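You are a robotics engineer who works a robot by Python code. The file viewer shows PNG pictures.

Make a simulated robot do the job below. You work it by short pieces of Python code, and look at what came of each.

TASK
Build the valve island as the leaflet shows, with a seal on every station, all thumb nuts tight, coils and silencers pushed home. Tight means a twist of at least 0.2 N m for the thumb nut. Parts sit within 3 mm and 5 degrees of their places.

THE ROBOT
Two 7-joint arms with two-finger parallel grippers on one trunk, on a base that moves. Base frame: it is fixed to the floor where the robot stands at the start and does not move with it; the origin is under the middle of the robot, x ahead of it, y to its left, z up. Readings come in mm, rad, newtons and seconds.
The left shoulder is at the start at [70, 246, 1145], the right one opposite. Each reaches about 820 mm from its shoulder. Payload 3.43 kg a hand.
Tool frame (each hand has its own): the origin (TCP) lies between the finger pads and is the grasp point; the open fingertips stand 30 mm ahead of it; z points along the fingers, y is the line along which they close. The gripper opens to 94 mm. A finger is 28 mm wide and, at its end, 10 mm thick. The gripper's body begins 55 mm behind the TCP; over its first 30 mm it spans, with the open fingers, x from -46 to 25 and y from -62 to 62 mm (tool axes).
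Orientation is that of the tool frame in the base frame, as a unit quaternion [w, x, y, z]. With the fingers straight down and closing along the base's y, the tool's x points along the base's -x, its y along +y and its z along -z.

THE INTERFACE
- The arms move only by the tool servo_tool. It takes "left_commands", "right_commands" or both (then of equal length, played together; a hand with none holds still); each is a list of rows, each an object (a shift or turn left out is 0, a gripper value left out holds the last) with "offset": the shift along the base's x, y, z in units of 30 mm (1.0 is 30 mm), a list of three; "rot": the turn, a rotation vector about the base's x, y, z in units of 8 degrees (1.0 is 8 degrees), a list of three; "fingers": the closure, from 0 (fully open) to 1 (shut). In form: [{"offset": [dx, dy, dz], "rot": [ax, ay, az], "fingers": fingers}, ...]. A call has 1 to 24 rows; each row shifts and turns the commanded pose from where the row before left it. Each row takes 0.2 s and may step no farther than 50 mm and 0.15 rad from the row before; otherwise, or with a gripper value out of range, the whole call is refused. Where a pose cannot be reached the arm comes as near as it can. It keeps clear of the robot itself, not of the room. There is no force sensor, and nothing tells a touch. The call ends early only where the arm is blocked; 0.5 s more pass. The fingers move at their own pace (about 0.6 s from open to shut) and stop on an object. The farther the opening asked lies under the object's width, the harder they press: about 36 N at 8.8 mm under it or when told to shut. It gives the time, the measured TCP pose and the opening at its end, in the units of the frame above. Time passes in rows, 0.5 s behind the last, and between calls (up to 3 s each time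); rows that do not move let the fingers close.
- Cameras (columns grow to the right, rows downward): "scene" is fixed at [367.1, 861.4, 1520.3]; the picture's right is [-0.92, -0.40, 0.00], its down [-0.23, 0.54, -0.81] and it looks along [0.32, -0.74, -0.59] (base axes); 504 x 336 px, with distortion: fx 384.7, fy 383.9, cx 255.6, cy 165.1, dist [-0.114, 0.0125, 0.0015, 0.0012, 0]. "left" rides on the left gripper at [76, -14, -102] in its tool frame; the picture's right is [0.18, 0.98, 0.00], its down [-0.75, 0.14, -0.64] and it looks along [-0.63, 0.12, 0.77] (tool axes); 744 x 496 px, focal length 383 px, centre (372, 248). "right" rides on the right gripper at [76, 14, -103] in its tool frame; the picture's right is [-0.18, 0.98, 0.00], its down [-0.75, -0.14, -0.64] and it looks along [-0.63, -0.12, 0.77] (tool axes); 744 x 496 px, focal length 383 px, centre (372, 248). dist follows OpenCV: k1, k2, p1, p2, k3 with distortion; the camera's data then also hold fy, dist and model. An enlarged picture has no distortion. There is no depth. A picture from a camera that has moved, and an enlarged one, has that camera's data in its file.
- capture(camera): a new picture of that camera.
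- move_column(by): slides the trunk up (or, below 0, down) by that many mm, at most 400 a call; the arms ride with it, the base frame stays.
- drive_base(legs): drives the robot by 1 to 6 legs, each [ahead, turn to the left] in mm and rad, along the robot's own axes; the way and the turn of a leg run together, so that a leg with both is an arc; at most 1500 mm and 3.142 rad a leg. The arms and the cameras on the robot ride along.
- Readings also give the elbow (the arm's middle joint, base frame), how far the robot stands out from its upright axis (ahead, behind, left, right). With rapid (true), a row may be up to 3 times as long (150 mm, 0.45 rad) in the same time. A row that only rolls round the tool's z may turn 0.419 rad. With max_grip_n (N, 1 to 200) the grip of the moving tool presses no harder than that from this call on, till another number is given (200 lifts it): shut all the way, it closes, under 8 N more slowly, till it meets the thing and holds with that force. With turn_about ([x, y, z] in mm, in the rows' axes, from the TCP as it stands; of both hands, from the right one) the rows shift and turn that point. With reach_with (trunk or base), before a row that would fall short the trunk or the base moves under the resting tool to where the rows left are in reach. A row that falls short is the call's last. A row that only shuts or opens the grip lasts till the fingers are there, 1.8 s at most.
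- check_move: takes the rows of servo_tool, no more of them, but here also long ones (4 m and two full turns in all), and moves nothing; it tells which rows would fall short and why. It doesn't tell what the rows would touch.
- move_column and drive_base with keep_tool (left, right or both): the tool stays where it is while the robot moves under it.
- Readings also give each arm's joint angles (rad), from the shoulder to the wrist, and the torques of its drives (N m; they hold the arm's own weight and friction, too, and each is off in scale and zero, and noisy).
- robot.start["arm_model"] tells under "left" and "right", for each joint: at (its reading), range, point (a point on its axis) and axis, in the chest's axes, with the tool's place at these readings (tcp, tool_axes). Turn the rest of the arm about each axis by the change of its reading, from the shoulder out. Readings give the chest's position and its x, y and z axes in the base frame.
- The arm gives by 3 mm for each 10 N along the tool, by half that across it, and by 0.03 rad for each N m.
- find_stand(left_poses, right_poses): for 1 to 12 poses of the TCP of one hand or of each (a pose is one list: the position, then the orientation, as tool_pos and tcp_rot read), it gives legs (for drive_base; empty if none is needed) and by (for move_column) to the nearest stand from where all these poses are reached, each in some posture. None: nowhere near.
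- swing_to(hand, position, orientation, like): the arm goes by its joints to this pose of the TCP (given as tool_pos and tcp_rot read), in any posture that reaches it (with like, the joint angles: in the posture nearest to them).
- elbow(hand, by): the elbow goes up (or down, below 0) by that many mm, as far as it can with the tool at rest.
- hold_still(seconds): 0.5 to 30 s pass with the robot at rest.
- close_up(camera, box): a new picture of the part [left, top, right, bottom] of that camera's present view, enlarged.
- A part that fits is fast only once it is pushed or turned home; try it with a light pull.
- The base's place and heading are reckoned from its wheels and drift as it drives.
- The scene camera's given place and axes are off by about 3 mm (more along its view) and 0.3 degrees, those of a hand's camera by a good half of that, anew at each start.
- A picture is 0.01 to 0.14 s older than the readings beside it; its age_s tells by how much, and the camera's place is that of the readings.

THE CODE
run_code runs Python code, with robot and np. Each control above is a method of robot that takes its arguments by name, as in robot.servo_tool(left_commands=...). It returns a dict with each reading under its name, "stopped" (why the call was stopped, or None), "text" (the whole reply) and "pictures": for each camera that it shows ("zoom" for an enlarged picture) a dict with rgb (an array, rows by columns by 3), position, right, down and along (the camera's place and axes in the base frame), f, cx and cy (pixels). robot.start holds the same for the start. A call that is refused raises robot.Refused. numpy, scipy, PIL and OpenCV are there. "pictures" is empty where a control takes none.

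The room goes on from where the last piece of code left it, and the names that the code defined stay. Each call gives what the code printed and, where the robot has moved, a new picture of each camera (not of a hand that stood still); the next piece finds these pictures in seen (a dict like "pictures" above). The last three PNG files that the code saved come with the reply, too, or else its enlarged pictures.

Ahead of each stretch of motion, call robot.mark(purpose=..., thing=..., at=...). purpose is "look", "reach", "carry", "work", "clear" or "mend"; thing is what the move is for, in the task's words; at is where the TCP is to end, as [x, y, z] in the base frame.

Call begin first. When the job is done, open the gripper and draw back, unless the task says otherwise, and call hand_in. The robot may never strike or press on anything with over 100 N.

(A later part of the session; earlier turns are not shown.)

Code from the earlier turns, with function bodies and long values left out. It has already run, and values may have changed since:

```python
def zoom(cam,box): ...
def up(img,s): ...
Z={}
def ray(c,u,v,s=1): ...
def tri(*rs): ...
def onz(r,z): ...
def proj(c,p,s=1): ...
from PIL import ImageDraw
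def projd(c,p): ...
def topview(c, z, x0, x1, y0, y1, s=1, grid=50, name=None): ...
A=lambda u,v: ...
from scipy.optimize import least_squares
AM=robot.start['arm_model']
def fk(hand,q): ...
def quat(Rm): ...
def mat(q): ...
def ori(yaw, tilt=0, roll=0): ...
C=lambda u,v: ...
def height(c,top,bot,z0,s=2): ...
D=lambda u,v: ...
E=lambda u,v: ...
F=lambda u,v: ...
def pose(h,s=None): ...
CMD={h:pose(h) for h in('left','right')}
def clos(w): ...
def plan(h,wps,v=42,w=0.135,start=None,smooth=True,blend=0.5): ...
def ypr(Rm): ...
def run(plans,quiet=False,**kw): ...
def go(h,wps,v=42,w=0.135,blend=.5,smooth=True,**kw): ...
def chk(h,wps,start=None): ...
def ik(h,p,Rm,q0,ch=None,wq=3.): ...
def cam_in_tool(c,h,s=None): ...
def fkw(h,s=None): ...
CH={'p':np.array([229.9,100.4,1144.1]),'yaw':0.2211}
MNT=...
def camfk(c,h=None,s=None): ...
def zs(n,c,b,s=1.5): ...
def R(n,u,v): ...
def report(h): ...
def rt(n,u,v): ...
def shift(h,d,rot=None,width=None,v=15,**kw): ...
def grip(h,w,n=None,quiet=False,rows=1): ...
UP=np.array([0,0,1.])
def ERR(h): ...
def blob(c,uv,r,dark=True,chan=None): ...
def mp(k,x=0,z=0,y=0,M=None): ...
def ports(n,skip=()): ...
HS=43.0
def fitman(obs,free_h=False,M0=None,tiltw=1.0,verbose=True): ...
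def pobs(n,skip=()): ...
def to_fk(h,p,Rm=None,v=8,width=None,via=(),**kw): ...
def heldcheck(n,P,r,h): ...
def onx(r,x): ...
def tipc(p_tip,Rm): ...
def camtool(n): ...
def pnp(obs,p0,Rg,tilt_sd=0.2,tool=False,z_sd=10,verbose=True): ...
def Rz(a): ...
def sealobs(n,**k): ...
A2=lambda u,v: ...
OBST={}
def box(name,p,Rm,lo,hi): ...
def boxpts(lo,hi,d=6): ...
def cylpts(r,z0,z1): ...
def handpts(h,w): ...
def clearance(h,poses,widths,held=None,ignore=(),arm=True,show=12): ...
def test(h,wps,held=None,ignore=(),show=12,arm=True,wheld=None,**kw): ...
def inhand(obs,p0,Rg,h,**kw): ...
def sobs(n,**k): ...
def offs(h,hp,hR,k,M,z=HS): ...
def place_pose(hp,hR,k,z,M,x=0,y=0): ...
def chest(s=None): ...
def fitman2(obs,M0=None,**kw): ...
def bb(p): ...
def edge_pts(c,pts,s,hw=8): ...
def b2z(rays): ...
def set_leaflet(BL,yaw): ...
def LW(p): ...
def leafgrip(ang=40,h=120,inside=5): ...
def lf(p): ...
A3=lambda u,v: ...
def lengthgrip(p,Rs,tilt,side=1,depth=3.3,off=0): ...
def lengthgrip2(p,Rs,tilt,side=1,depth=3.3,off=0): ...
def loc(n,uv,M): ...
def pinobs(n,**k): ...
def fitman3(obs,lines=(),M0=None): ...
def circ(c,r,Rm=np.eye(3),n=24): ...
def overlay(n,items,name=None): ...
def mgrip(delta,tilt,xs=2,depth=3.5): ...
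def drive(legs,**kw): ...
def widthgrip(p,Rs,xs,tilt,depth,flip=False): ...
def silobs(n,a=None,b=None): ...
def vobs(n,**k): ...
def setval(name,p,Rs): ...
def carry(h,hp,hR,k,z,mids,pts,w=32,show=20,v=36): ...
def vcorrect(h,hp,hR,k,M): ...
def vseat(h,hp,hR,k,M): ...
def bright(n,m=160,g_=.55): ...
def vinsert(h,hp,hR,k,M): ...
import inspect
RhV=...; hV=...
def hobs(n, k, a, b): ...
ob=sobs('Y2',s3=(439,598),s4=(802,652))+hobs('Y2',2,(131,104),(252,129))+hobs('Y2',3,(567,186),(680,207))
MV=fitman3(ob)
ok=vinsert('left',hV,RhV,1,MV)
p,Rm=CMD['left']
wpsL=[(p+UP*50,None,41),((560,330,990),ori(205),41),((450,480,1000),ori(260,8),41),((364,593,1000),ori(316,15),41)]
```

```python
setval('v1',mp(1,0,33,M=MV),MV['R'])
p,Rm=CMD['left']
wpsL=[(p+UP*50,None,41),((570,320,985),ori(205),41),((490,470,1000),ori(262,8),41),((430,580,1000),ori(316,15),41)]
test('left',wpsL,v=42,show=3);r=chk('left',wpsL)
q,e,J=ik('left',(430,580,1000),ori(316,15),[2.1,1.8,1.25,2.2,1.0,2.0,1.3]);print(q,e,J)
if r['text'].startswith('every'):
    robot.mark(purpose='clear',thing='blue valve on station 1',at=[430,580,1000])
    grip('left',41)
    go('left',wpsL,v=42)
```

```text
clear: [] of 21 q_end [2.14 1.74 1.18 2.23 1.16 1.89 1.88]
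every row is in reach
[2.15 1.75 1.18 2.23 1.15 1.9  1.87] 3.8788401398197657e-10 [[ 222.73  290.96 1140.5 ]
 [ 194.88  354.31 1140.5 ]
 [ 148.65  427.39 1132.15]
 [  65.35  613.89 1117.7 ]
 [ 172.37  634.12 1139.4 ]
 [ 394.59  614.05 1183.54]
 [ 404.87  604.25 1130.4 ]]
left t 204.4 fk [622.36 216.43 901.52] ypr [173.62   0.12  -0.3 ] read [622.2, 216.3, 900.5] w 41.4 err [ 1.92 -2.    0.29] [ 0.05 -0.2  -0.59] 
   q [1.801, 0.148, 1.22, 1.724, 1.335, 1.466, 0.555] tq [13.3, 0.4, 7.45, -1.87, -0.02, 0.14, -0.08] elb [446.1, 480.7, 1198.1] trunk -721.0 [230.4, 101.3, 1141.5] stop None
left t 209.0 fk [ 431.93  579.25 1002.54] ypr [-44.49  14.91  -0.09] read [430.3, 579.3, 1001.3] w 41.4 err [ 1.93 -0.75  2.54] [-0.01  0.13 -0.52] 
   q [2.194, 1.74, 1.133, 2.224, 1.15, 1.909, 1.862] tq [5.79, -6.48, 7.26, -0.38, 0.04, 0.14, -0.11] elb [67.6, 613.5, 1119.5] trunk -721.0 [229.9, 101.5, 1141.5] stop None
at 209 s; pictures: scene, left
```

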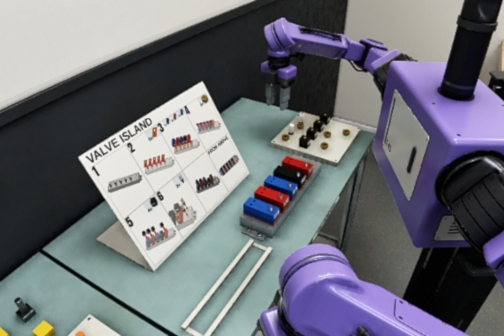

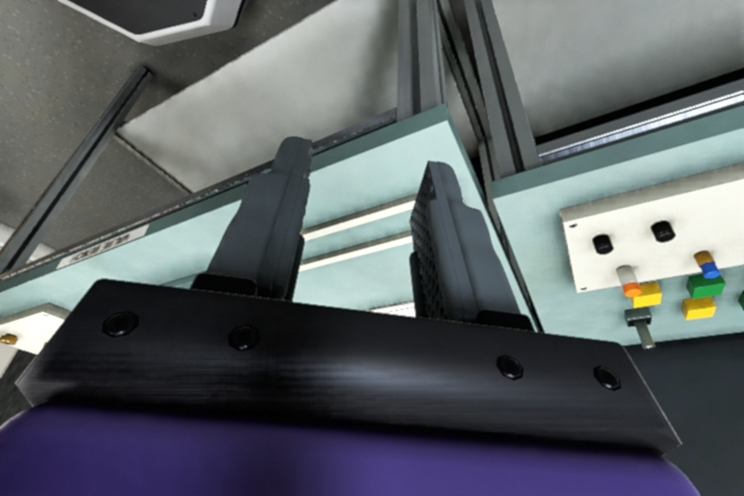

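```python
print(np.round(AM['right']['range'],2).tolist())
def newch(leg):
    d,a=leg;y=CH['yaw'];c=chest()[0].copy()
    if abs(a)<1e-6: c[:2]+=d*np.array([np.cos(y),np.sin(y)])
    else: c[:2]+=d/a*np.array([np.sin(y+a)-np.sin(y),-np.cos(y+a)+np.cos(y)])
    return c,Rz(np.degrees(y+a))
T={'n1':(522,-277,868),'n3':(569,-166,868),'n5':(699,-162,868),'c1':(611,-326,880),'s1':(600,218,915),'s5':(577,11,915),'co1':(650,212,930),'sil':(573,-42,900)}
for leg in [(-120,-0.2),(-130,-0.1),(-110,-0.3)]:
    ch=newch(leg);print(leg,ch[0],np.degrees(np.arctan2(ch[1][1,0],ch[1][0,0])))
    for k,p in T.items():
        q,e,J=ik('right',p,ori(80),[2.0,1.0,1.1,2.0,-1.0,-1.8,0.3],ch);print('  ',k,np.round(q,2),round(e,1),'elb',np.round(J[3]),'d',round(np.linalg.norm(J[5]-J[1])))
zs('N0','scene',[250,90,380,176])
Zr=robot.capture(camera='right');up(Zr['pictures']['right']['rgb'],1).save('r.png')
```

```text
[[-1.15, 2.97], [-0.4, 2.57], [-2.57, 2.57], [0.03, 2.51], [-2.86, 2.86], [-2.86, 2.86], [-3.0, 3.0]]
(-120, -0.2) [ 116.06   63.68 1141.5 ] 12.268312967572736
   n1 [ 1.88  1.89  1.03  2.27 -1.27 -1.74 -0.22] 0.0 elb [ 239. -451. 1107.] d 319
   n3 [ 1.86  1.4   1.    2.18 -1.24 -1.56  0.06] 0.0 elb [ 370. -421. 1147.] d 343
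   n5 [ 1.74  1.06  1.12  1.64 -1.07 -1.5  -0.2 ] 0.0 elb [ 448. -362. 1157.] d 470
   c1 [ 1.94  1.66  1.03  1.89 -1.15 -1.69 -0.43] 0.0 elb [ 302. -445. 1127.] d 415
   s1 [ 1.72  0.09  1.27  1.34 -0.88 -1.59  0.49] 0.0 elb [ 519. -100. 1177.] d 527
   s5 [ 1.85  0.8   1.16  2.02 -1.03 -1.55  0.44] 0.0 elb [ 488. -301. 1191.] d 384
   co1 [ 1.71  0.07  1.29  1.14 -0.83 -1.66  0.35] 0.0 elb [ 517.  -92. 1174.] d 558
   sil [ 1.85  0.98  1.11  2.11 -1.1  -1.54  0.36] 0.0 elb [ 460. -345. 1180.] d 361
(-130, -0.1) [ 108.57   54.42 1141.5 ] 17.99789091888097
   n1 [ 1.84  2.06  1.08  2.32 -1.28 -1.78 -0.23] 0.0 elb [ 234. -445. 1098.] d 307
   n3 [ 1.89  1.57  0.98  2.24 -1.26 -1.62  0.09] 0.0 elb [ 369. -424. 1134.] d 329
   n5 [ 1.8   1.21  1.07  1.71 -1.09 -1.51 -0.17] 0.0 elb [ 453. -368. 1156.] d 456
   c1 [ 1.94  1.84  1.06  1.94 -1.17 -1.77 -0.4 ] 0.0 elb [ 299. -444. 1109.] d 403
   s1 [ 1.74  0.21  1.25  1.41 -0.89 -1.58  0.53] 0.0 elb [ 534. -102. 1181.] d 514
   s5 [ 1.88  0.93  1.12  2.08 -1.04 -1.56  0.48] 0.0 elb [ 498. -304. 1190.] d 369
   co1 [ 1.73  0.2   1.27  1.23 -0.84 -1.64  0.39] 0.0 elb [ 533.  -97. 1179.] d 545
   sil [ 1.89  1.12  1.07  2.17 -1.12 -1.57  0.4 ] 0.0 elb [ 468. -349. 1175.] d 346
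(-110, -0.3) [ 124.21   72.09 1141.5 ] 6.538735016264506
   n1 [ 1.89  1.72  1.    2.23 -1.26 -1.68 -0.23] 0.0 elb [ 244. -454. 1121.] d 331
   n3 [ 1.83  1.25  1.03  2.13 -1.21 -1.52  0.03] 0.0 elb [ 368. -416. 1156.] d 357
   n5 [ 1.7   0.92  1.16  1.57 -1.05 -1.51 -0.22] 0.0 elb [ 442. -355. 1155.] d 485
   c1 [ 1.9   1.49  1.03  1.84 -1.12 -1.62 -0.46] 0.0 elb [ 305. -444. 1143.] d 428
   s1 [ 1.71 -0.03  1.29  1.26 -0.87 -1.61  0.44] 0.0 elb [ 503.  -96. 1172.] d 539
   s5 [ 1.82  0.68  1.2   1.96 -1.01 -1.55  0.4 ] 0.0 elb [ 476. -297. 1191.] d 398
   co1 [ 1.69 -0.07  1.31  1.05 -0.82 -1.68  0.3 ] 0.0 elb [ 500.  -85. 1168.] d 571
   sil [ 1.82  0.86  1.15  2.05 -1.08 -1.54  0.33] 0.0 elb [ 450. -341. 1181.] d 376
at 209 s; pictures: zN0.png, r.png
```

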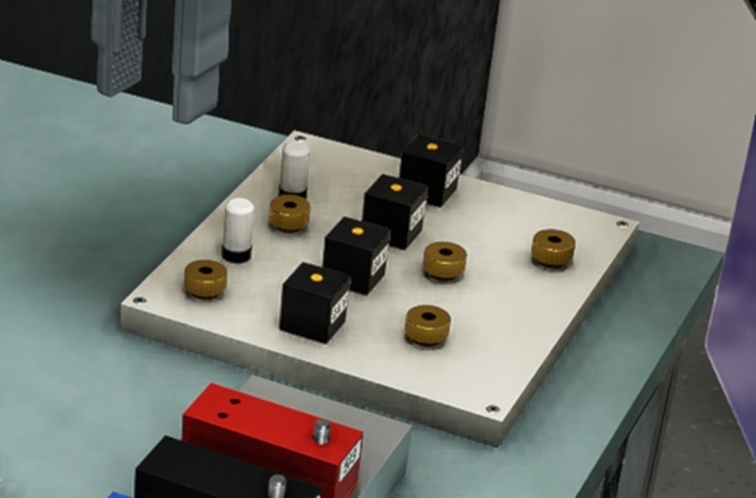

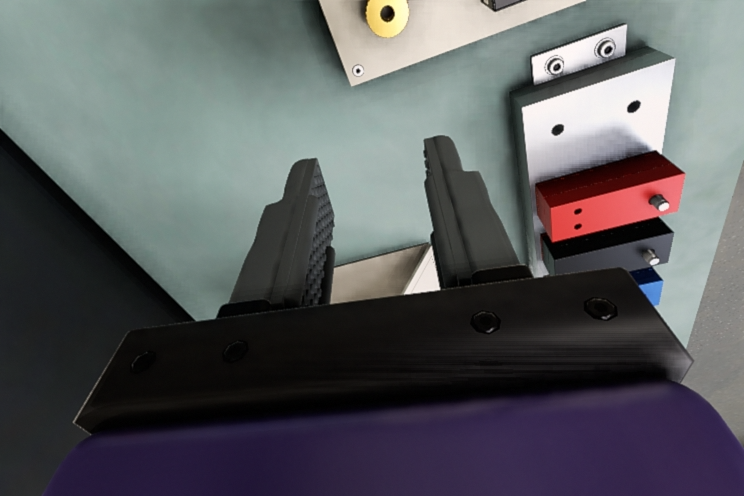

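```python
robot.mark(purpose='reach',thing='first thumb nut',at=[569,-166,870])
drive([[-120,-0.2]])
zs('N1','right',[150,0,600,300])
```

```text
[116.9, 64.3, 0.211] {'p': array([ 116.8,   63.5, 1139.7]), 'yaw': 0.20941718156411468} None
left t 210.9 fk [ 412.16  491.07 1000.81] ypr [-56.38  14.78   0.04] read [411.8, 490.4, 999.7] w 41.4 err [ 1.93 -0.75  2.54] [-0.01  0.13 -0.52] 
   q [2.194, 1.738, 1.133, 2.224, 1.148, 1.909, 1.861] tq [6.01, -7.09, 7.15, -0.42, 0.18, 0.16, -0.1] elb [64.0, 599.1, 1118.1] trunk -721.0 [116.8, 63.5, 1139.7] stop None
right t 210.9 fk [ 552.27 -263.01 1000.61] ypr [63.19  0.45 -0.04] read [553.0, -262.7, 1000.9] w 39.0 err [ 2.93 -0.57  2.98] [ 0.41 -0.24 -0.12] 
   q [2.508, 1.798, 0.878, 2.213, -0.696, -2.361, 0.473] tq [7.57, -9.6, 7.84, -0.49, 0.01, 0.14, -0.02] elb [285.8, -448.5, 1094.7] trunk -721.0 [116.8, 63.5, 1139.7] stop None
at 211 s; pictures: scene, right, left, zN1.png
```

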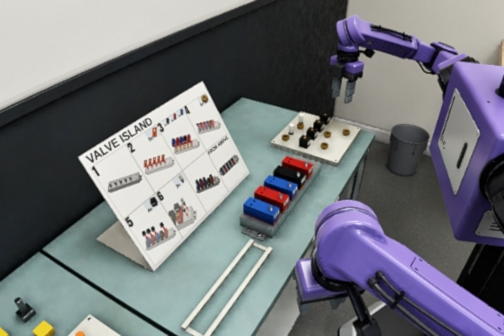

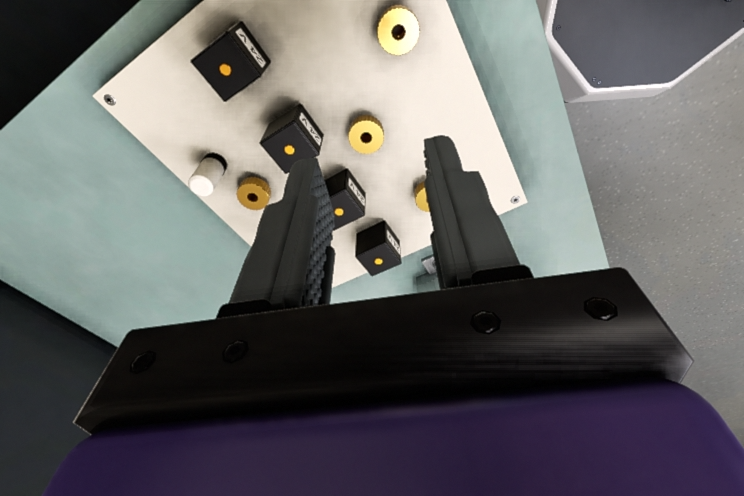

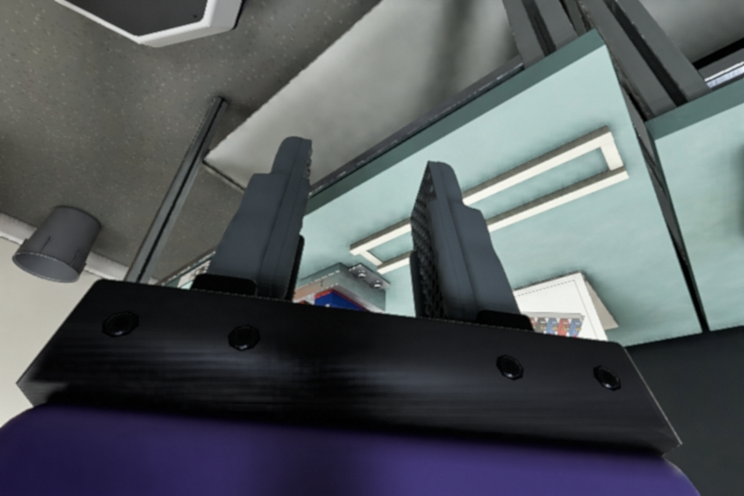

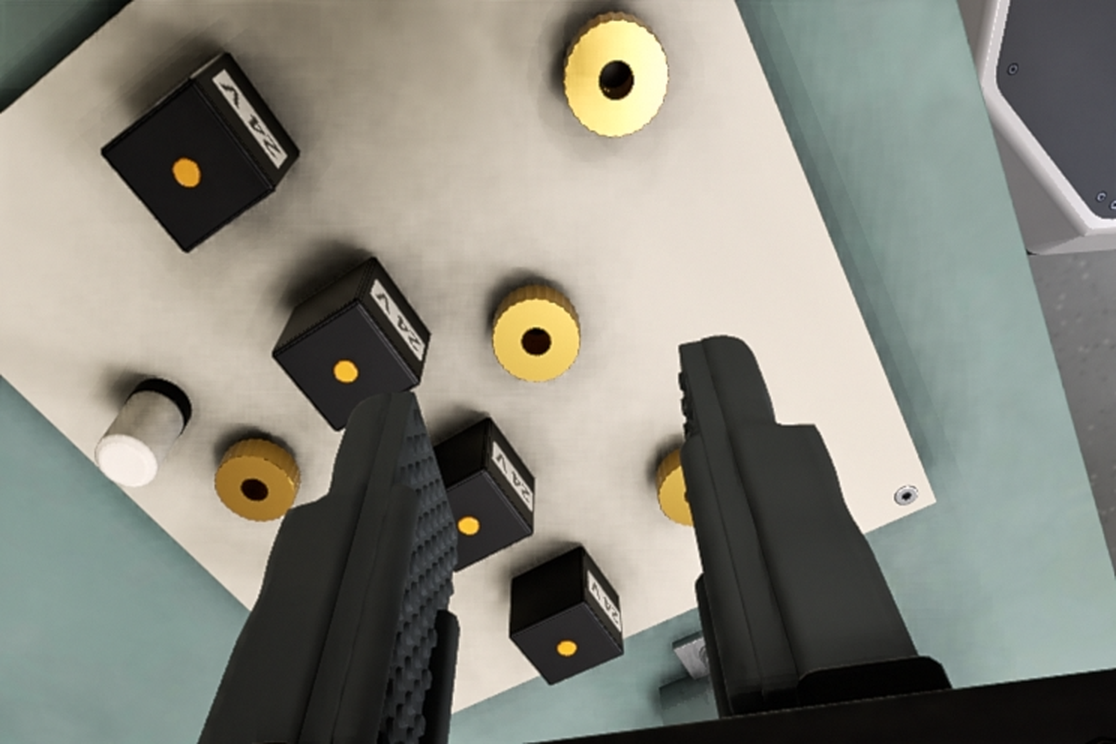

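```python
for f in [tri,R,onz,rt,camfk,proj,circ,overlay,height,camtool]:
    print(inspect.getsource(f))
pairs={'n1':((616,79),(553,240)),'n2':((536,341),(444,253)),'n4':((254,488),(289,205)),'c1':((186,172),(432,146)),'c2':((345,371),(396,187)),'c3':((468,525),(357,231)),'c4':((566,648),(316,277)),'s1':((125,461),(296,143))}
for k,(a,b) in pairs.items():
    print(k,tri([R('N1',*a),R('N0',*b)]))
zs('N2','right',[335,0,465,87]);zs('N3','right',[304,95,434,182]);zs('N4','scene',[292,108,376,164])
```

```text
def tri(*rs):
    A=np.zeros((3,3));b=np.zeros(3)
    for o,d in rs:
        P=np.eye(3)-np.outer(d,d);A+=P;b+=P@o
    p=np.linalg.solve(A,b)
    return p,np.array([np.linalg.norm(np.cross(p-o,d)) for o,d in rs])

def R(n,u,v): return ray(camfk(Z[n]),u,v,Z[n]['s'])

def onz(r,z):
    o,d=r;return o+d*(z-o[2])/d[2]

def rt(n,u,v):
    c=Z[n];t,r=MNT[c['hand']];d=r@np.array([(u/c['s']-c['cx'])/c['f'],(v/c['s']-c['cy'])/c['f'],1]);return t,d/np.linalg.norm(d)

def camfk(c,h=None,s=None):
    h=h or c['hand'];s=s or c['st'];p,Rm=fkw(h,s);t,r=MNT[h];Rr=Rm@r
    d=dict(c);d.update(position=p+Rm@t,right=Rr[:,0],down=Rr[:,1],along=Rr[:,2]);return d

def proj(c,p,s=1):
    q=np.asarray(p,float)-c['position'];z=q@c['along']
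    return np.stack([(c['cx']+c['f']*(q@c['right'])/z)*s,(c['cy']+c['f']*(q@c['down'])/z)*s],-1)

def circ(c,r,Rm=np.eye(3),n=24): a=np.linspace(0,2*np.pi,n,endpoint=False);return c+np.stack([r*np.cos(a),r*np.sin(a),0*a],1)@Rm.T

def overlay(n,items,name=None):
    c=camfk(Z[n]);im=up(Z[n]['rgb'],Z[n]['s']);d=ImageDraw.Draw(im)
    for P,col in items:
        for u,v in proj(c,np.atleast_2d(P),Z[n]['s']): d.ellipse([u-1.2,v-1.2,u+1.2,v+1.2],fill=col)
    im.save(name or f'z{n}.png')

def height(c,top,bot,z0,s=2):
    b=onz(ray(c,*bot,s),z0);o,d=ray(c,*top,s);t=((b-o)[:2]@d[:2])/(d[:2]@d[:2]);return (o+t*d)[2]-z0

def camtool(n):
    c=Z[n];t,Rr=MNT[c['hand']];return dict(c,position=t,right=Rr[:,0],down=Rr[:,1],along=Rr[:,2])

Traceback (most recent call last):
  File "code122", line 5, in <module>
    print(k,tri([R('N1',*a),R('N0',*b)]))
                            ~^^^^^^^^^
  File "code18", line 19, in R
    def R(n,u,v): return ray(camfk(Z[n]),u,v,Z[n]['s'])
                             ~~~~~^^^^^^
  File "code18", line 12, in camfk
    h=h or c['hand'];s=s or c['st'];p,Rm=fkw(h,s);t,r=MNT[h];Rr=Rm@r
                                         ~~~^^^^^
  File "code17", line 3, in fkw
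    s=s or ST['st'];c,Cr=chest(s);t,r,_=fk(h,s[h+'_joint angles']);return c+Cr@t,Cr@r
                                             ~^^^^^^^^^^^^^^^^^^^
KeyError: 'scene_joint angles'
at 211 s; pictures: none, as the robot has not moved
```

```python
_camfk0=camfk
def camfk(c,h=None,s=None):
    return c if (h or c['hand'])=='scene' else _camfk0(c,h,s)
for k,(a,b) in pairs.items():
    print(k,tri(R('N1',*a),R('N0',*b)))
zs('N2','right',[335,0,465,87]);zs('N3','right',[304,95,434,182]);zs('N4','scene',[292,108,376,164])
```

```text
n1 (array([ 523.9 , -277.39,  849.82]), array([0.43, 0.43]))
n2 (array([ 579.29, -237.21,  850.01]), array([0.32, 0.32]))
n4 (array([ 679.45, -252.97,  850.8 ]), array([0.16, 0.16]))
c1 (array([ 612.72, -326.17,  868.91]), array([0.12, 0.12]))
c2 (array([ 619.17, -268.22,  869.05]), array([0.07, 0.07]))
c3 (array([ 625.88, -210.17,  868.89]), array([0.08, 0.08]))
c4 (array([ 632.37, -152.33,  869.3 ]), array([0.21, 0.21]))
s1 (array([ 687.12, -287.49,  873.37]), array([1.07, 1.07]))
at 211 s; pictures: zN2.png, zN3.png, zN4.png
```

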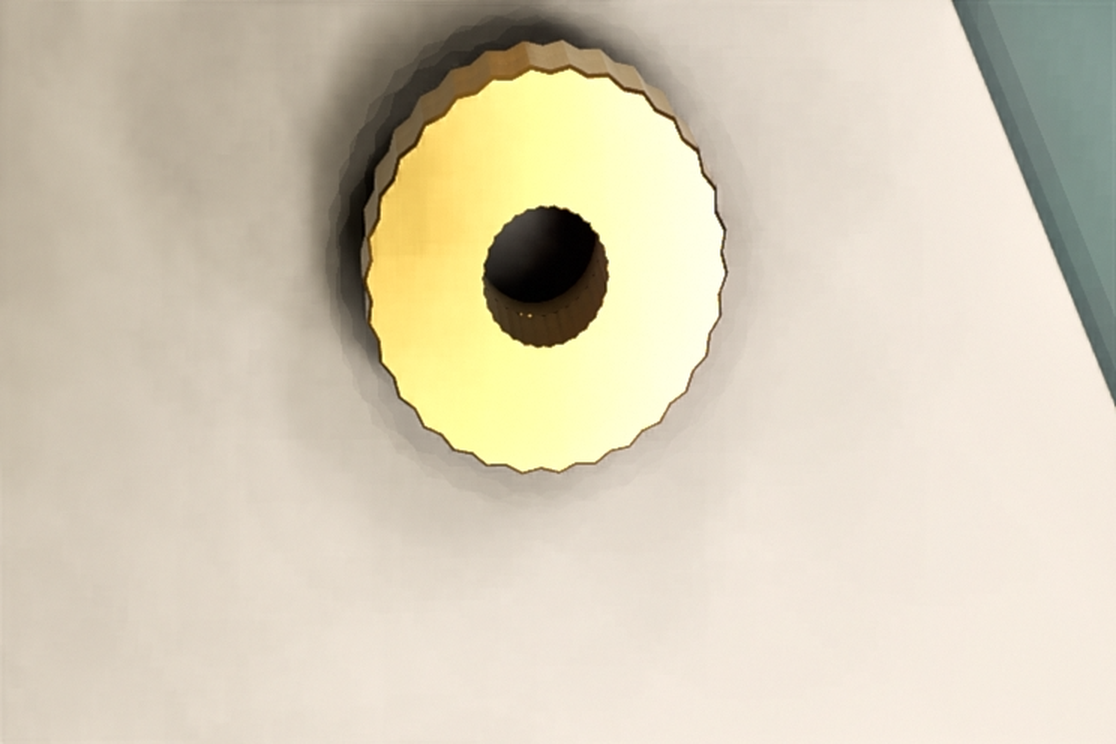

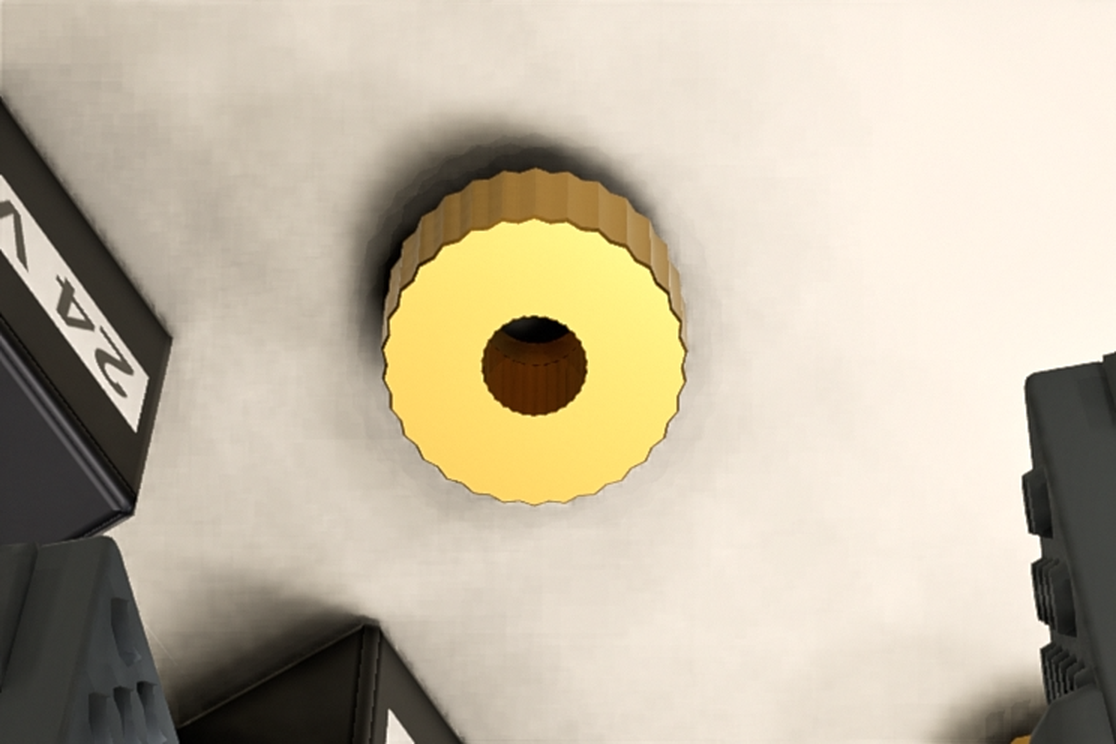

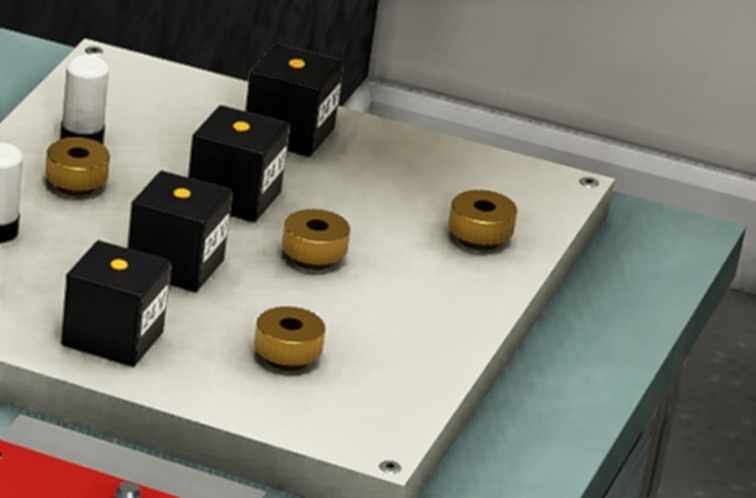

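```python
def fitc(n,uvs,z):
    P=np.array([onz(R(n,*uv),z)[:2] for uv in uvs]);A=np.c_[2*P,np.ones(len(P))];s=np.linalg.lstsq(A,(P**2).sum(1),rcond=None)[0];return s[:2],2*np.sqrt(s[2]+s[:2]@s[:2])
zt=850.3
print(fitc('N3',[(384,371),(688,352),(535,219),(535,506),(419,459),(651,267)],zt),fitc('N3',[(482,366),(588,364),(535,315),(535,416)],zt))
print(fitc('N2',[(369,280),(727,270),(533,68),(558,472),(425,428),(674,125)],zt),fitc('N2',[(484,280),(609,270),(552,206),(540,347)],zt))
def drop(n,top,bot,z0):
    t=onz(R(n,*top),z0);o,d=R(n,*bot);s=((t-o)[:2]@d[:2])/(d[:2]@d[:2]);return z0-(o+s*d)[2]
print('disc',drop('N3',(535,219),(535,168),zt),'bore',drop('N3',(538,416),(538,343),zt),drop('N3',(538,416),(538,366),zt))
zc=868.3
for uv in [(102,151),(190,78),(272,187),(187,252)]: print(bb(onz(R('N1',*uv),zc)))
print('coil h',drop('N1',(190,78),(228,52),zc),drop('N1',(272,187),(299,151),zc),drop('N1',(584,595),(582,545),zc))
print(tri(R('N1',906,495),R('N4',390,467)))
```

```text
(array([ 578.94, -237.01]), np.float64(25.019004649505362)) (array([ 578.91, -237.11]), np.float64(8.702149976130459))
(array([ 523.52, -277.15]), np.float64(24.7470411650424)) (array([ 523.49, -277.2 ]), np.float64(8.628364693818435))
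disc 10.593019931426056 bore 14.27587159184759 9.656042556635839
[ 659.43 -267.95  868.3 ]
[ 631.2  -268.46  868.3 ]
[ 631.11 -241.81  868.3 ]
[ 659.36 -241.    868.3 ]
coil h 31.38198044209571 31.208904229518453 27.120653818046662
(array([ 518.35, -114.06,  836.04]), array([0.45, 0.45]))
at 211 s; pictures: none, as the robot has not moved
```

```python
from scipy.ndimage import map_coordinates, gaussian_filter
def edges(n,cam,c,r,Rm=np.eye(3),span=1.5,sign=+1,N=128,thr=12):
    """edge points near the circle; sign=+1: 'gold' rises outward. returns pixel pts (unscaled)"""
    im=Z[n]['rgb'].astype(float);g=gaussian_filter(im,(0.8,0.8,0));out=[]
    ts=np.linspace(-span,span,121)
    for a in np.linspace(0,2*np.pi,N,endpoint=False):
        d=Rm@np.array([np.cos(a),np.sin(a),0]);uv=proj(cam,c+np.outer(r+ts,d))
        if uv.min()<1 or uv[:,0].max()>im.shape[1]-2 or uv[:,1].max()>im.shape[0]-2: continue
        pr=np.stack([map_coordinates(g[...,k],[uv[:,1]-.5,uv[:,0]-.5],order=1) for k in range(3)],1)
        step=np.linalg.norm(uv[1]-uv[0]);gr=np.linalg.norm(np.gradient(pr,axis=0),axis=1)/step
        i=int(np.argmax(gr))
        if gr[i]<thr or i<3 or i>len(ts)-4: continue
        w=np.clip(gr-0.5*gr[i],0,None)*(np.abs(np.arange(len(ts))-i)*step<2.5);out.append((w@uv)/w.sum())
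    return np.array(out)
def backp(cam,uv,z):
    d=((uv[:,0]-cam['cx'])/cam['f'])[:,None]*cam['right']+((uv[:,1]-cam['cy'])/cam['f'])[:,None]*cam['down']+cam['along']
    return cam['position']+d*((z-cam['position'][2])/d[:,2])[:,None]
def cfit(P,c0,r0):
    s=least_squares(lambda x:np.linalg.norm(P[:,:2]-x[:2],axis=1)-x[2],[c0[0],c0[1],r0],loss='cauchy',f_scale=0.12);return s.x,np.median(np.abs(s.fun)),(np.abs(s.fun)<0.3).sum()
def nutfit(n,c0,tool=False,span=2.5,ov=False):
    cam=camtool(n) if tool else camfk(Z[n]);c=np.array(c0,float)
    for sp in (span,1.0,0.6):
        e=edges(n,cam,c,4.3,span=sp);x,m,k=cfit(backp(cam,e,c[2]),c,4.3);c[:2]=x[:2]
    e2=edges(n,cam,c,x[2]/4.3*12.2,span=0.6,N=384,thr=6);x2,m2,k2=cfit(backp(cam,e2,c[2]),c,12.2)
    print(n,'bore',np.round(x,3).tolist(),round(m,3),k,'rim',np.round(x2,3).tolist(),round(m2,3),k2,'z',round(c[2],2))
    if ov:
        im=up(Z[n]['rgb'],Z[n]['s']);d=ImageDraw.Draw(im)
        for u,v in np.r_[e,e2]*Z[n]['s']: d.ellipse([u-1,v-1,u+1,v+1],fill='red')
        im.save(f'z{n}.png')
    return c,x[2],x2[2]
nutfit('N2',(523.5,-277.2,850.3));nutfit('N3',(579,-237,850.3),ov=True)
TP={'n1':(523.5,-277.2,850.3),'n2':(578.9,-237.1,850.3)}
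c,*_=nutfit('N1',(679.4,-253,850.3));TP['n4']=tuple(c)
print(AM['right'].keys())
q=AM['right'];print(np.array(q['point'][6]),q['axis'][6],q['tcp'],np.cross(np.array(q['tcp'])-np.array(q['point'][6]),q['axis'][6]))
wps=[(np.array(TP['n1'])+(0,0,19+25)-ERR('right'),ori(110),38)]
test('right',wps,ignore=('trayparts',));chk('right',wps)
```

```text
N2 bore [523.549, -277.229, 4.313] 0.028 128 rim [523.53, -277.229, 12.153] 0.093 384 z 850.3
N3 bore [578.97, -237.12, 4.303] 0.023 128 rim [578.956, -237.09, 12.179] 0.091 384 z 850.3
N1 bore [680.003, -252.242, 4.174] 0.022 126 rim [679.985, -252.31, 12.03] 0.058 298 z 850.3
dict_keys(['at', 'range', 'point', 'axis', 'slides', 'tcp', 'tool_axes'])
[ 373.  -201.6  131.7] [0.0016, 0.001, -1.0] [373.2, -201.4, -3.3] [-0.06 -0.02 -0.  ]
clear: [] of 8 q_end [ 2.63  2.21  0.58  2.29 -1.08 -2.45 -0.46]
every row is in reach
at 211 s; pictures: scene, zN3.png
```

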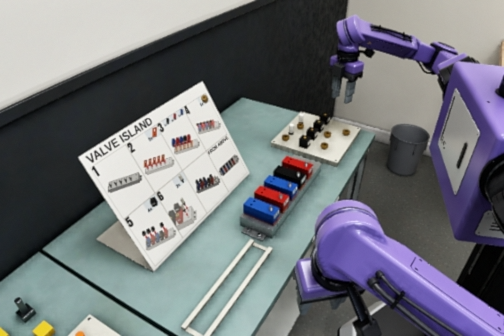

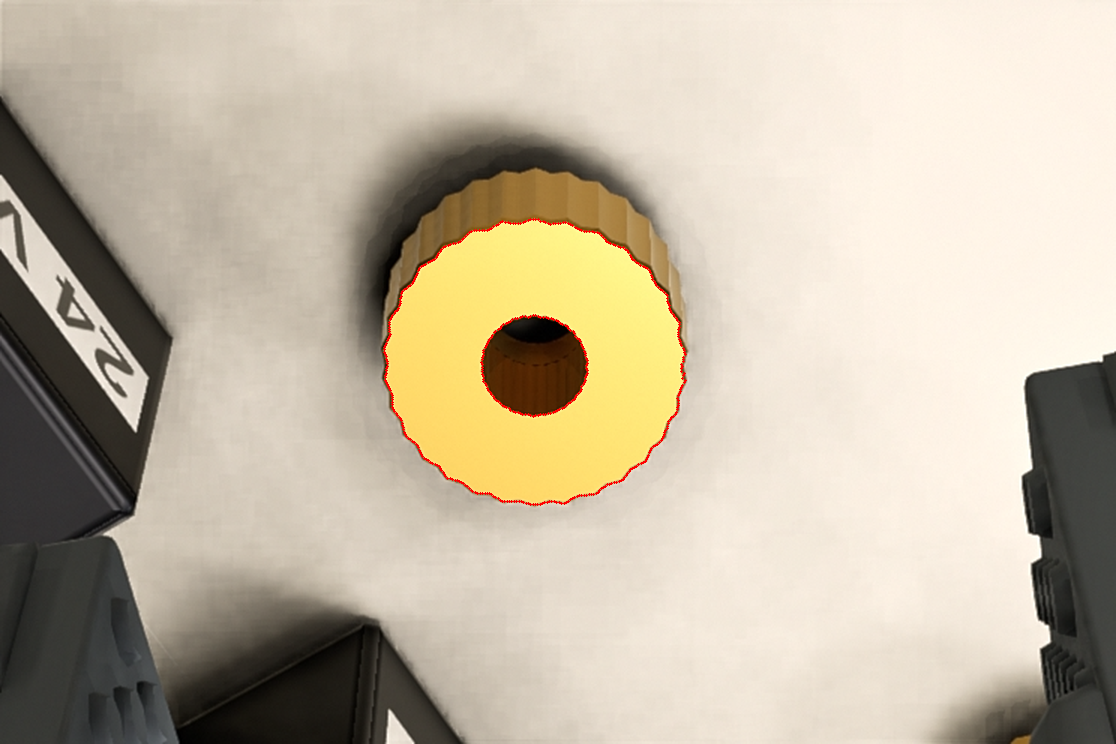

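```python
def zat(n,h,P,half=65,tool=False):
    c=dict(f=383,cx=372,cy=248);t,r=MNT[h]
    if tool: c.update(position=t,right=r[:,0],down=r[:,1],along=r[:,2])
    else:
        p,Rm=fkw(h);Rr=Rm@r;c.update(position=p+Rm@t,right=Rr[:,0],down=Rr[:,1],along=Rr[:,2])
    u,v=proj(c,np.array(P,float));hh=half*2/3;u=np.clip(u,half,744-half);v=np.clip(v,hh,496-hh)
    return zs(n,h,[int(round(u-half)),int(round(v-hh)),int(round(u-half))+2*half,int(round(v-hh))+int(round(2*hh))])
robot.mark(purpose='reach',thing='first thumb nut',at=[523.5,-277,869])
go('right',wps,v=30)
zat('N5','right',TP['n1'],66);nutfit('N5',TP['n1'],ov=True)
```

```text
right t 213.0 fk [ 523.29 -275.53  895.88] ypr [109.98   0.34  -0.01] read [523.0, -276.2, 895.9] w 39.0 err [2.72 1.09 4.56] [ 0.32  0.11 -0.02] 
   q [2.555, 2.147, 0.616, 2.292, -1.105, -2.323, -0.517] tq [5.72, -9.58, 7.35, 2.13, 0.01, 0.21, -0.08] elb [230.8, -419.6, 1011.1] trunk -721.0 [115.2, 63.5, 1141.5] stop None
N5 bore [524.446, -275.57, 4.403] 0.027 128 rim [524.432, -275.537, 12.321] 0.103 368 z 850.3
at 213 s; pictures: scene, right, zN5.png
```

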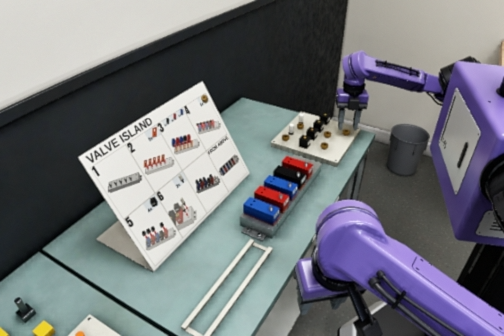

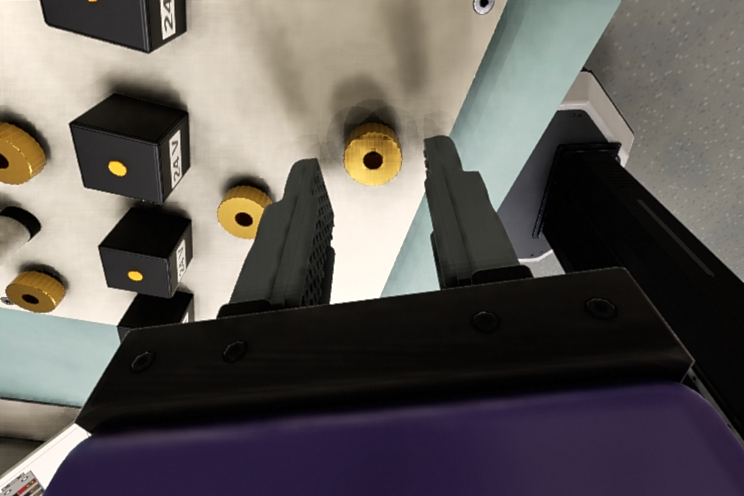

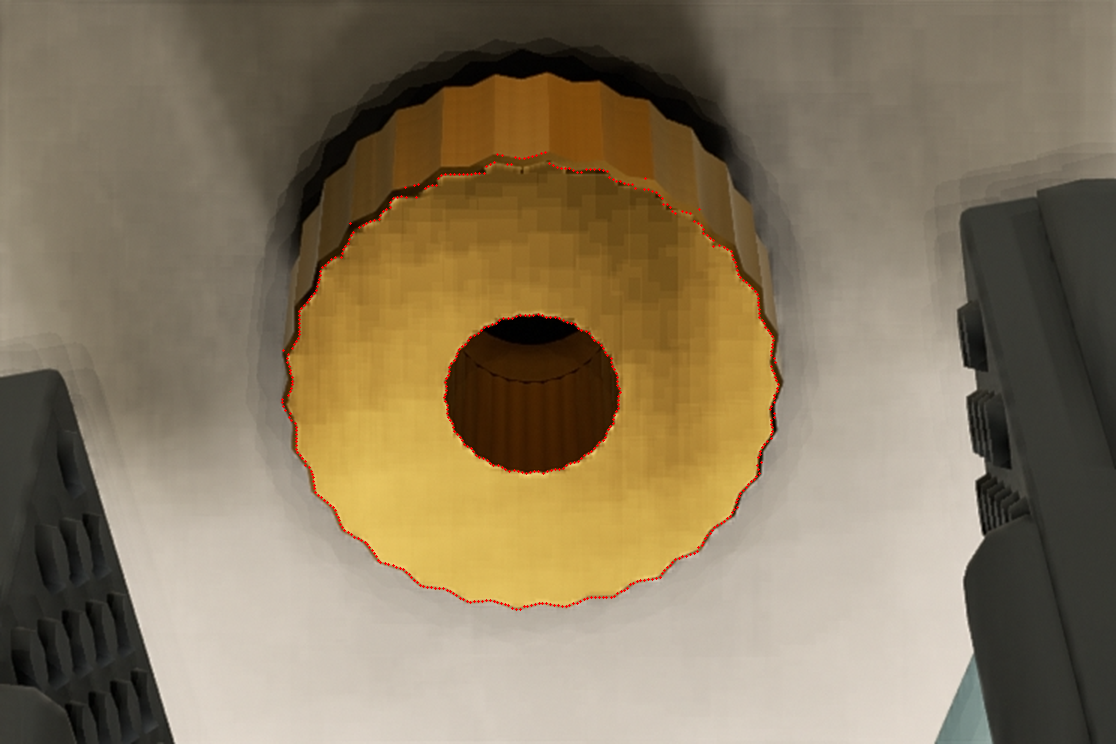

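```python
TP['n4']=(680.0,-252.3,850.3)
zs('N6','right',[0,100,330,320])
for k in ('n2','n4'): nutfit('N6',np.array(TP[k])+(0,0,2),span=3)
nutfit('N6',(701,-162,852.3),span=3)
nutfit('N5',np.array(TP['n1'])+(0,0,2))
for k,uv in (('c1',(186,172)),('c2',(345,371)),('c3',(468,525)),('c4',(566,648))): TP[k]=tuple(onz(R('N1',*uv),869.0));print(k,TP[k])
```

```text
N6 bore [580.091, -236.312, 4.266] 0.017 128 rim [580.218, -236.378, 12.153] 0.098 270 z 852.3
N6 bore [681.431, -251.217, 4.28] 0.02 51 rim [681.23, -251.148, 12.114] 0.105 135 z 852.3
N6 bore [702.815, -159.404, 4.273] 0.035 128 rim [702.83, -159.546, 12.162] 0.11 310 z 852.3
N5 bore [524.623, -276.592, 4.344] 0.027 128 rim [524.609, -276.559, 12.157] 0.102 368 z 852.3
c1 (np.float64(612.8088001405227), np.float64(-326.17469019757834), np.float64(869.0))
c2 (np.float64(619.2681435252272), np.float64(-268.2031226917715), np.float64(869.0))
c3 (np.float64(625.7385317119109), np.float64(-210.2378217207304), np.float64(869.0))
c4 (np.float64(632.289974024434), np.float64(-152.16871433289845), np.float64(869.0))
at 213 s; pictures: zN6.png
```

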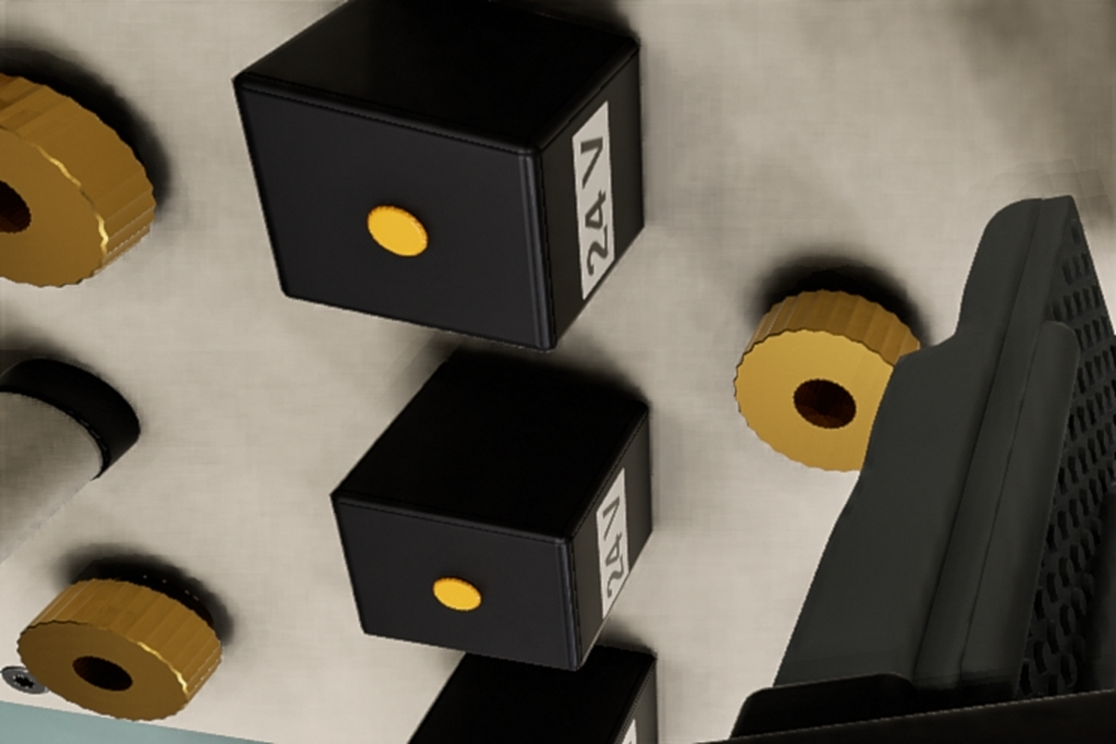

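```python
RIM=12.16
def nutpose(n,c0,tool=False,span=2.5,ov=False):
    cam=camtool(n) if tool else camfk(Z[n]);c,rb,rr=nutfit(n,c0,tool,span,ov);o=cam['position']
    c=o+(c-o)*RIM/rr;print('  nut top',np.round(c,2).tolist(),'bore',round(rb*RIM/rr,3));return c
TP['n5']=(701.7,-160.2,850.3)
c=nutpose('N5',(524.6,-276.6,852.3))
to_fk('right',c+UP*19,ori(110),v=10,width=34)
zat('N7','right',c,66);c=nutpose('N7',c);p,Rm=fkw('right');print('in tool',Rm.T@(c-p))
```

```text
N5 bore [524.623, -276.592, 4.344] 0.027 128 rim [524.609, -276.559, 12.157] 0.102 368 z 852.3
  nut top [524.62, -276.57, 852.27] bore 4.345
right t 214.5 fk [ 525.05 -278.21  870.38] ypr [109.87   0.07  -0.11] read [524.1, -279.6, 870.8] w 34.1 err [ 3.15 -0.54  3.68] [ 0.43  0.02 -0.16] 
   q [2.574, 2.201, 0.546, 2.265, -1.227, -2.274, -0.59] tq [4.9, -8.47, 6.93, 3.18, -0.12, 0.19, -0.07] elb [224.9, -413.9, 994.0] trunk -721.0 [115.4, 63.5, 1141.4] stop None
N7 bore [524.267, -276.725, 4.351] 0.032 128 rim [524.282, -276.93, 12.368] 0.107 341 z 852.27
  nut top [524.51, -278.03, 854.33] bore 4.278
in tool [-0.33  0.48 16.05]
at 215 s; pictures: scene, right, zN7.png
```

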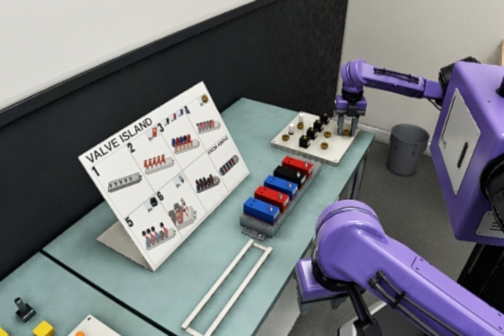

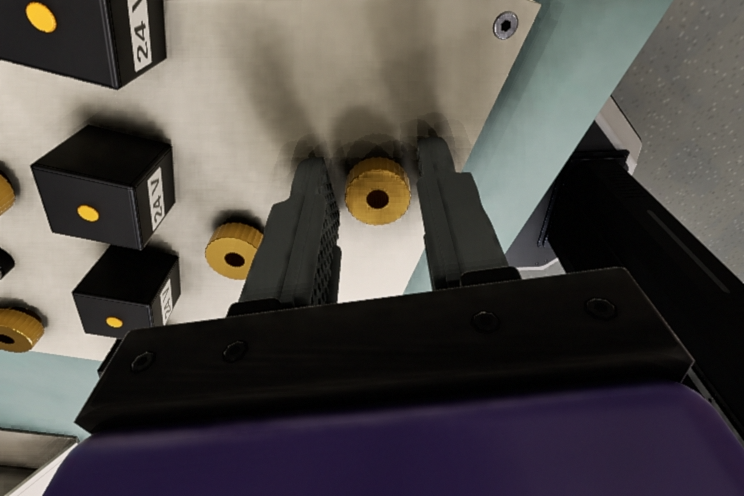

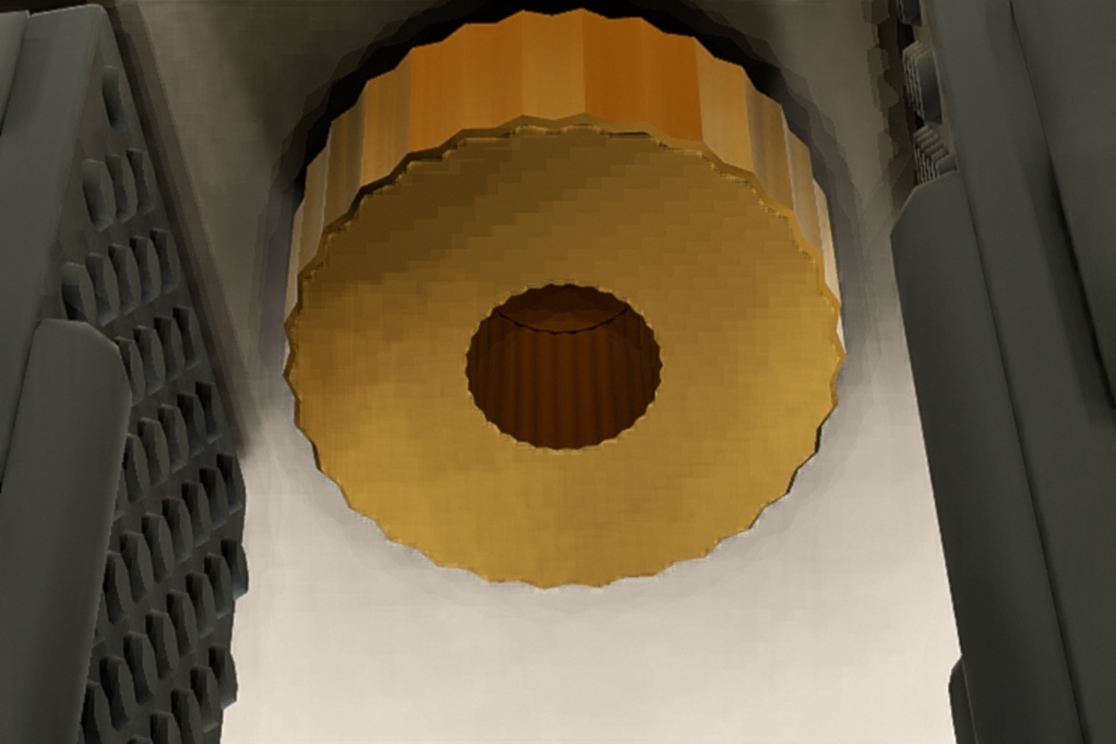

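```python
BORE=4.345
def nutpose(n,c0,tool=False,span=2.5,ov=False):
    cam=camtool(n) if tool else camfk(Z[n]);c,rb,rr=nutfit(n,c0,tool,span,ov);o=cam['position']
    c2=o+(c-o)*BORE/rb;print('  nut top by bore',np.round(c2,2).tolist(),'rim',round(rr*BORE/rb,3));return c2
c=nutpose('N7',(524.3,-276.7,852.3))
zat('N8','right',(580,-236.3,852.3),66);nutfit('N8',(580,-236.3,852.3))
to_fk('right',c+UP*19+(0,0.2,0),None,v=4)
p,Rm=fkw('right');print('in tool',Rm.T@(c-p))
if np.abs((Rm.T@(c-p))[:2]).max()<0.8:
    grip('right',0,200)
    zat('N9','right',(0,0,19),66,tool=True);hN=nutpose('N9',Rm.T@(c-p),tool=True)
```

```text
N7 bore [524.271, -276.747, 4.35] 0.032 128 rim [524.287, -276.952, 12.365] 0.107 341 z 852.3
  nut top by bore [524.29, -276.83, 852.43] rim 12.351
N8 bore [579.714, -236.586, 4.337] 0.031 128 rim [579.817, -236.64, 12.119] 0.097 264 z 852.3
right t 215.3 fk [ 524.19 -276.17  871.28] ypr [109.91   0.11  -0.09] read [523.5, -276.5, 871.5] w 34.1 err [ 3.06 -0.09  3.53] [ 0.46  0.06 -0.11] 
   q [2.571, 2.196, 0.546, 2.271, -1.223, -2.272, -0.583] tq [4.87, -9.37, 6.76, 3.17, -0.08, 0.2, 0.01] elb [221.9, -414.4, 995.5] trunk -721.0 [115.4, 63.5, 1141.4] stop None
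in tool [ 0.69  0.16 18.84]
right t 215.8 fk [ 524.05 -275.83  871.01] ypr [109.91   0.18  -0.08] read [523.5, -276.5, 871.2] w 23.7 err [2.92 0.25 3.26] [ 0.52  0.09 -0.11] 
   q [2.571, 2.196, 0.545, 2.271, -1.223, -2.271, -0.583] tq [5.87, -8.78, 7.07, 2.86, -0.04, 0.13, -0.04] elb [221.9, -414.4, 995.5] trunk -721.0 [115.5, 63.5, 1141.4] stop None
N9 bore [0.782, -0.093, 4.351] 0.03 128 rim [0.916, -0.085, 12.284] 0.143 271 z 18.84
  nut top by bore [0.88, -0.08, 18.68] rim 12.268
at 216 s; pictures: scene, right, zN8.png, zN9.png
```

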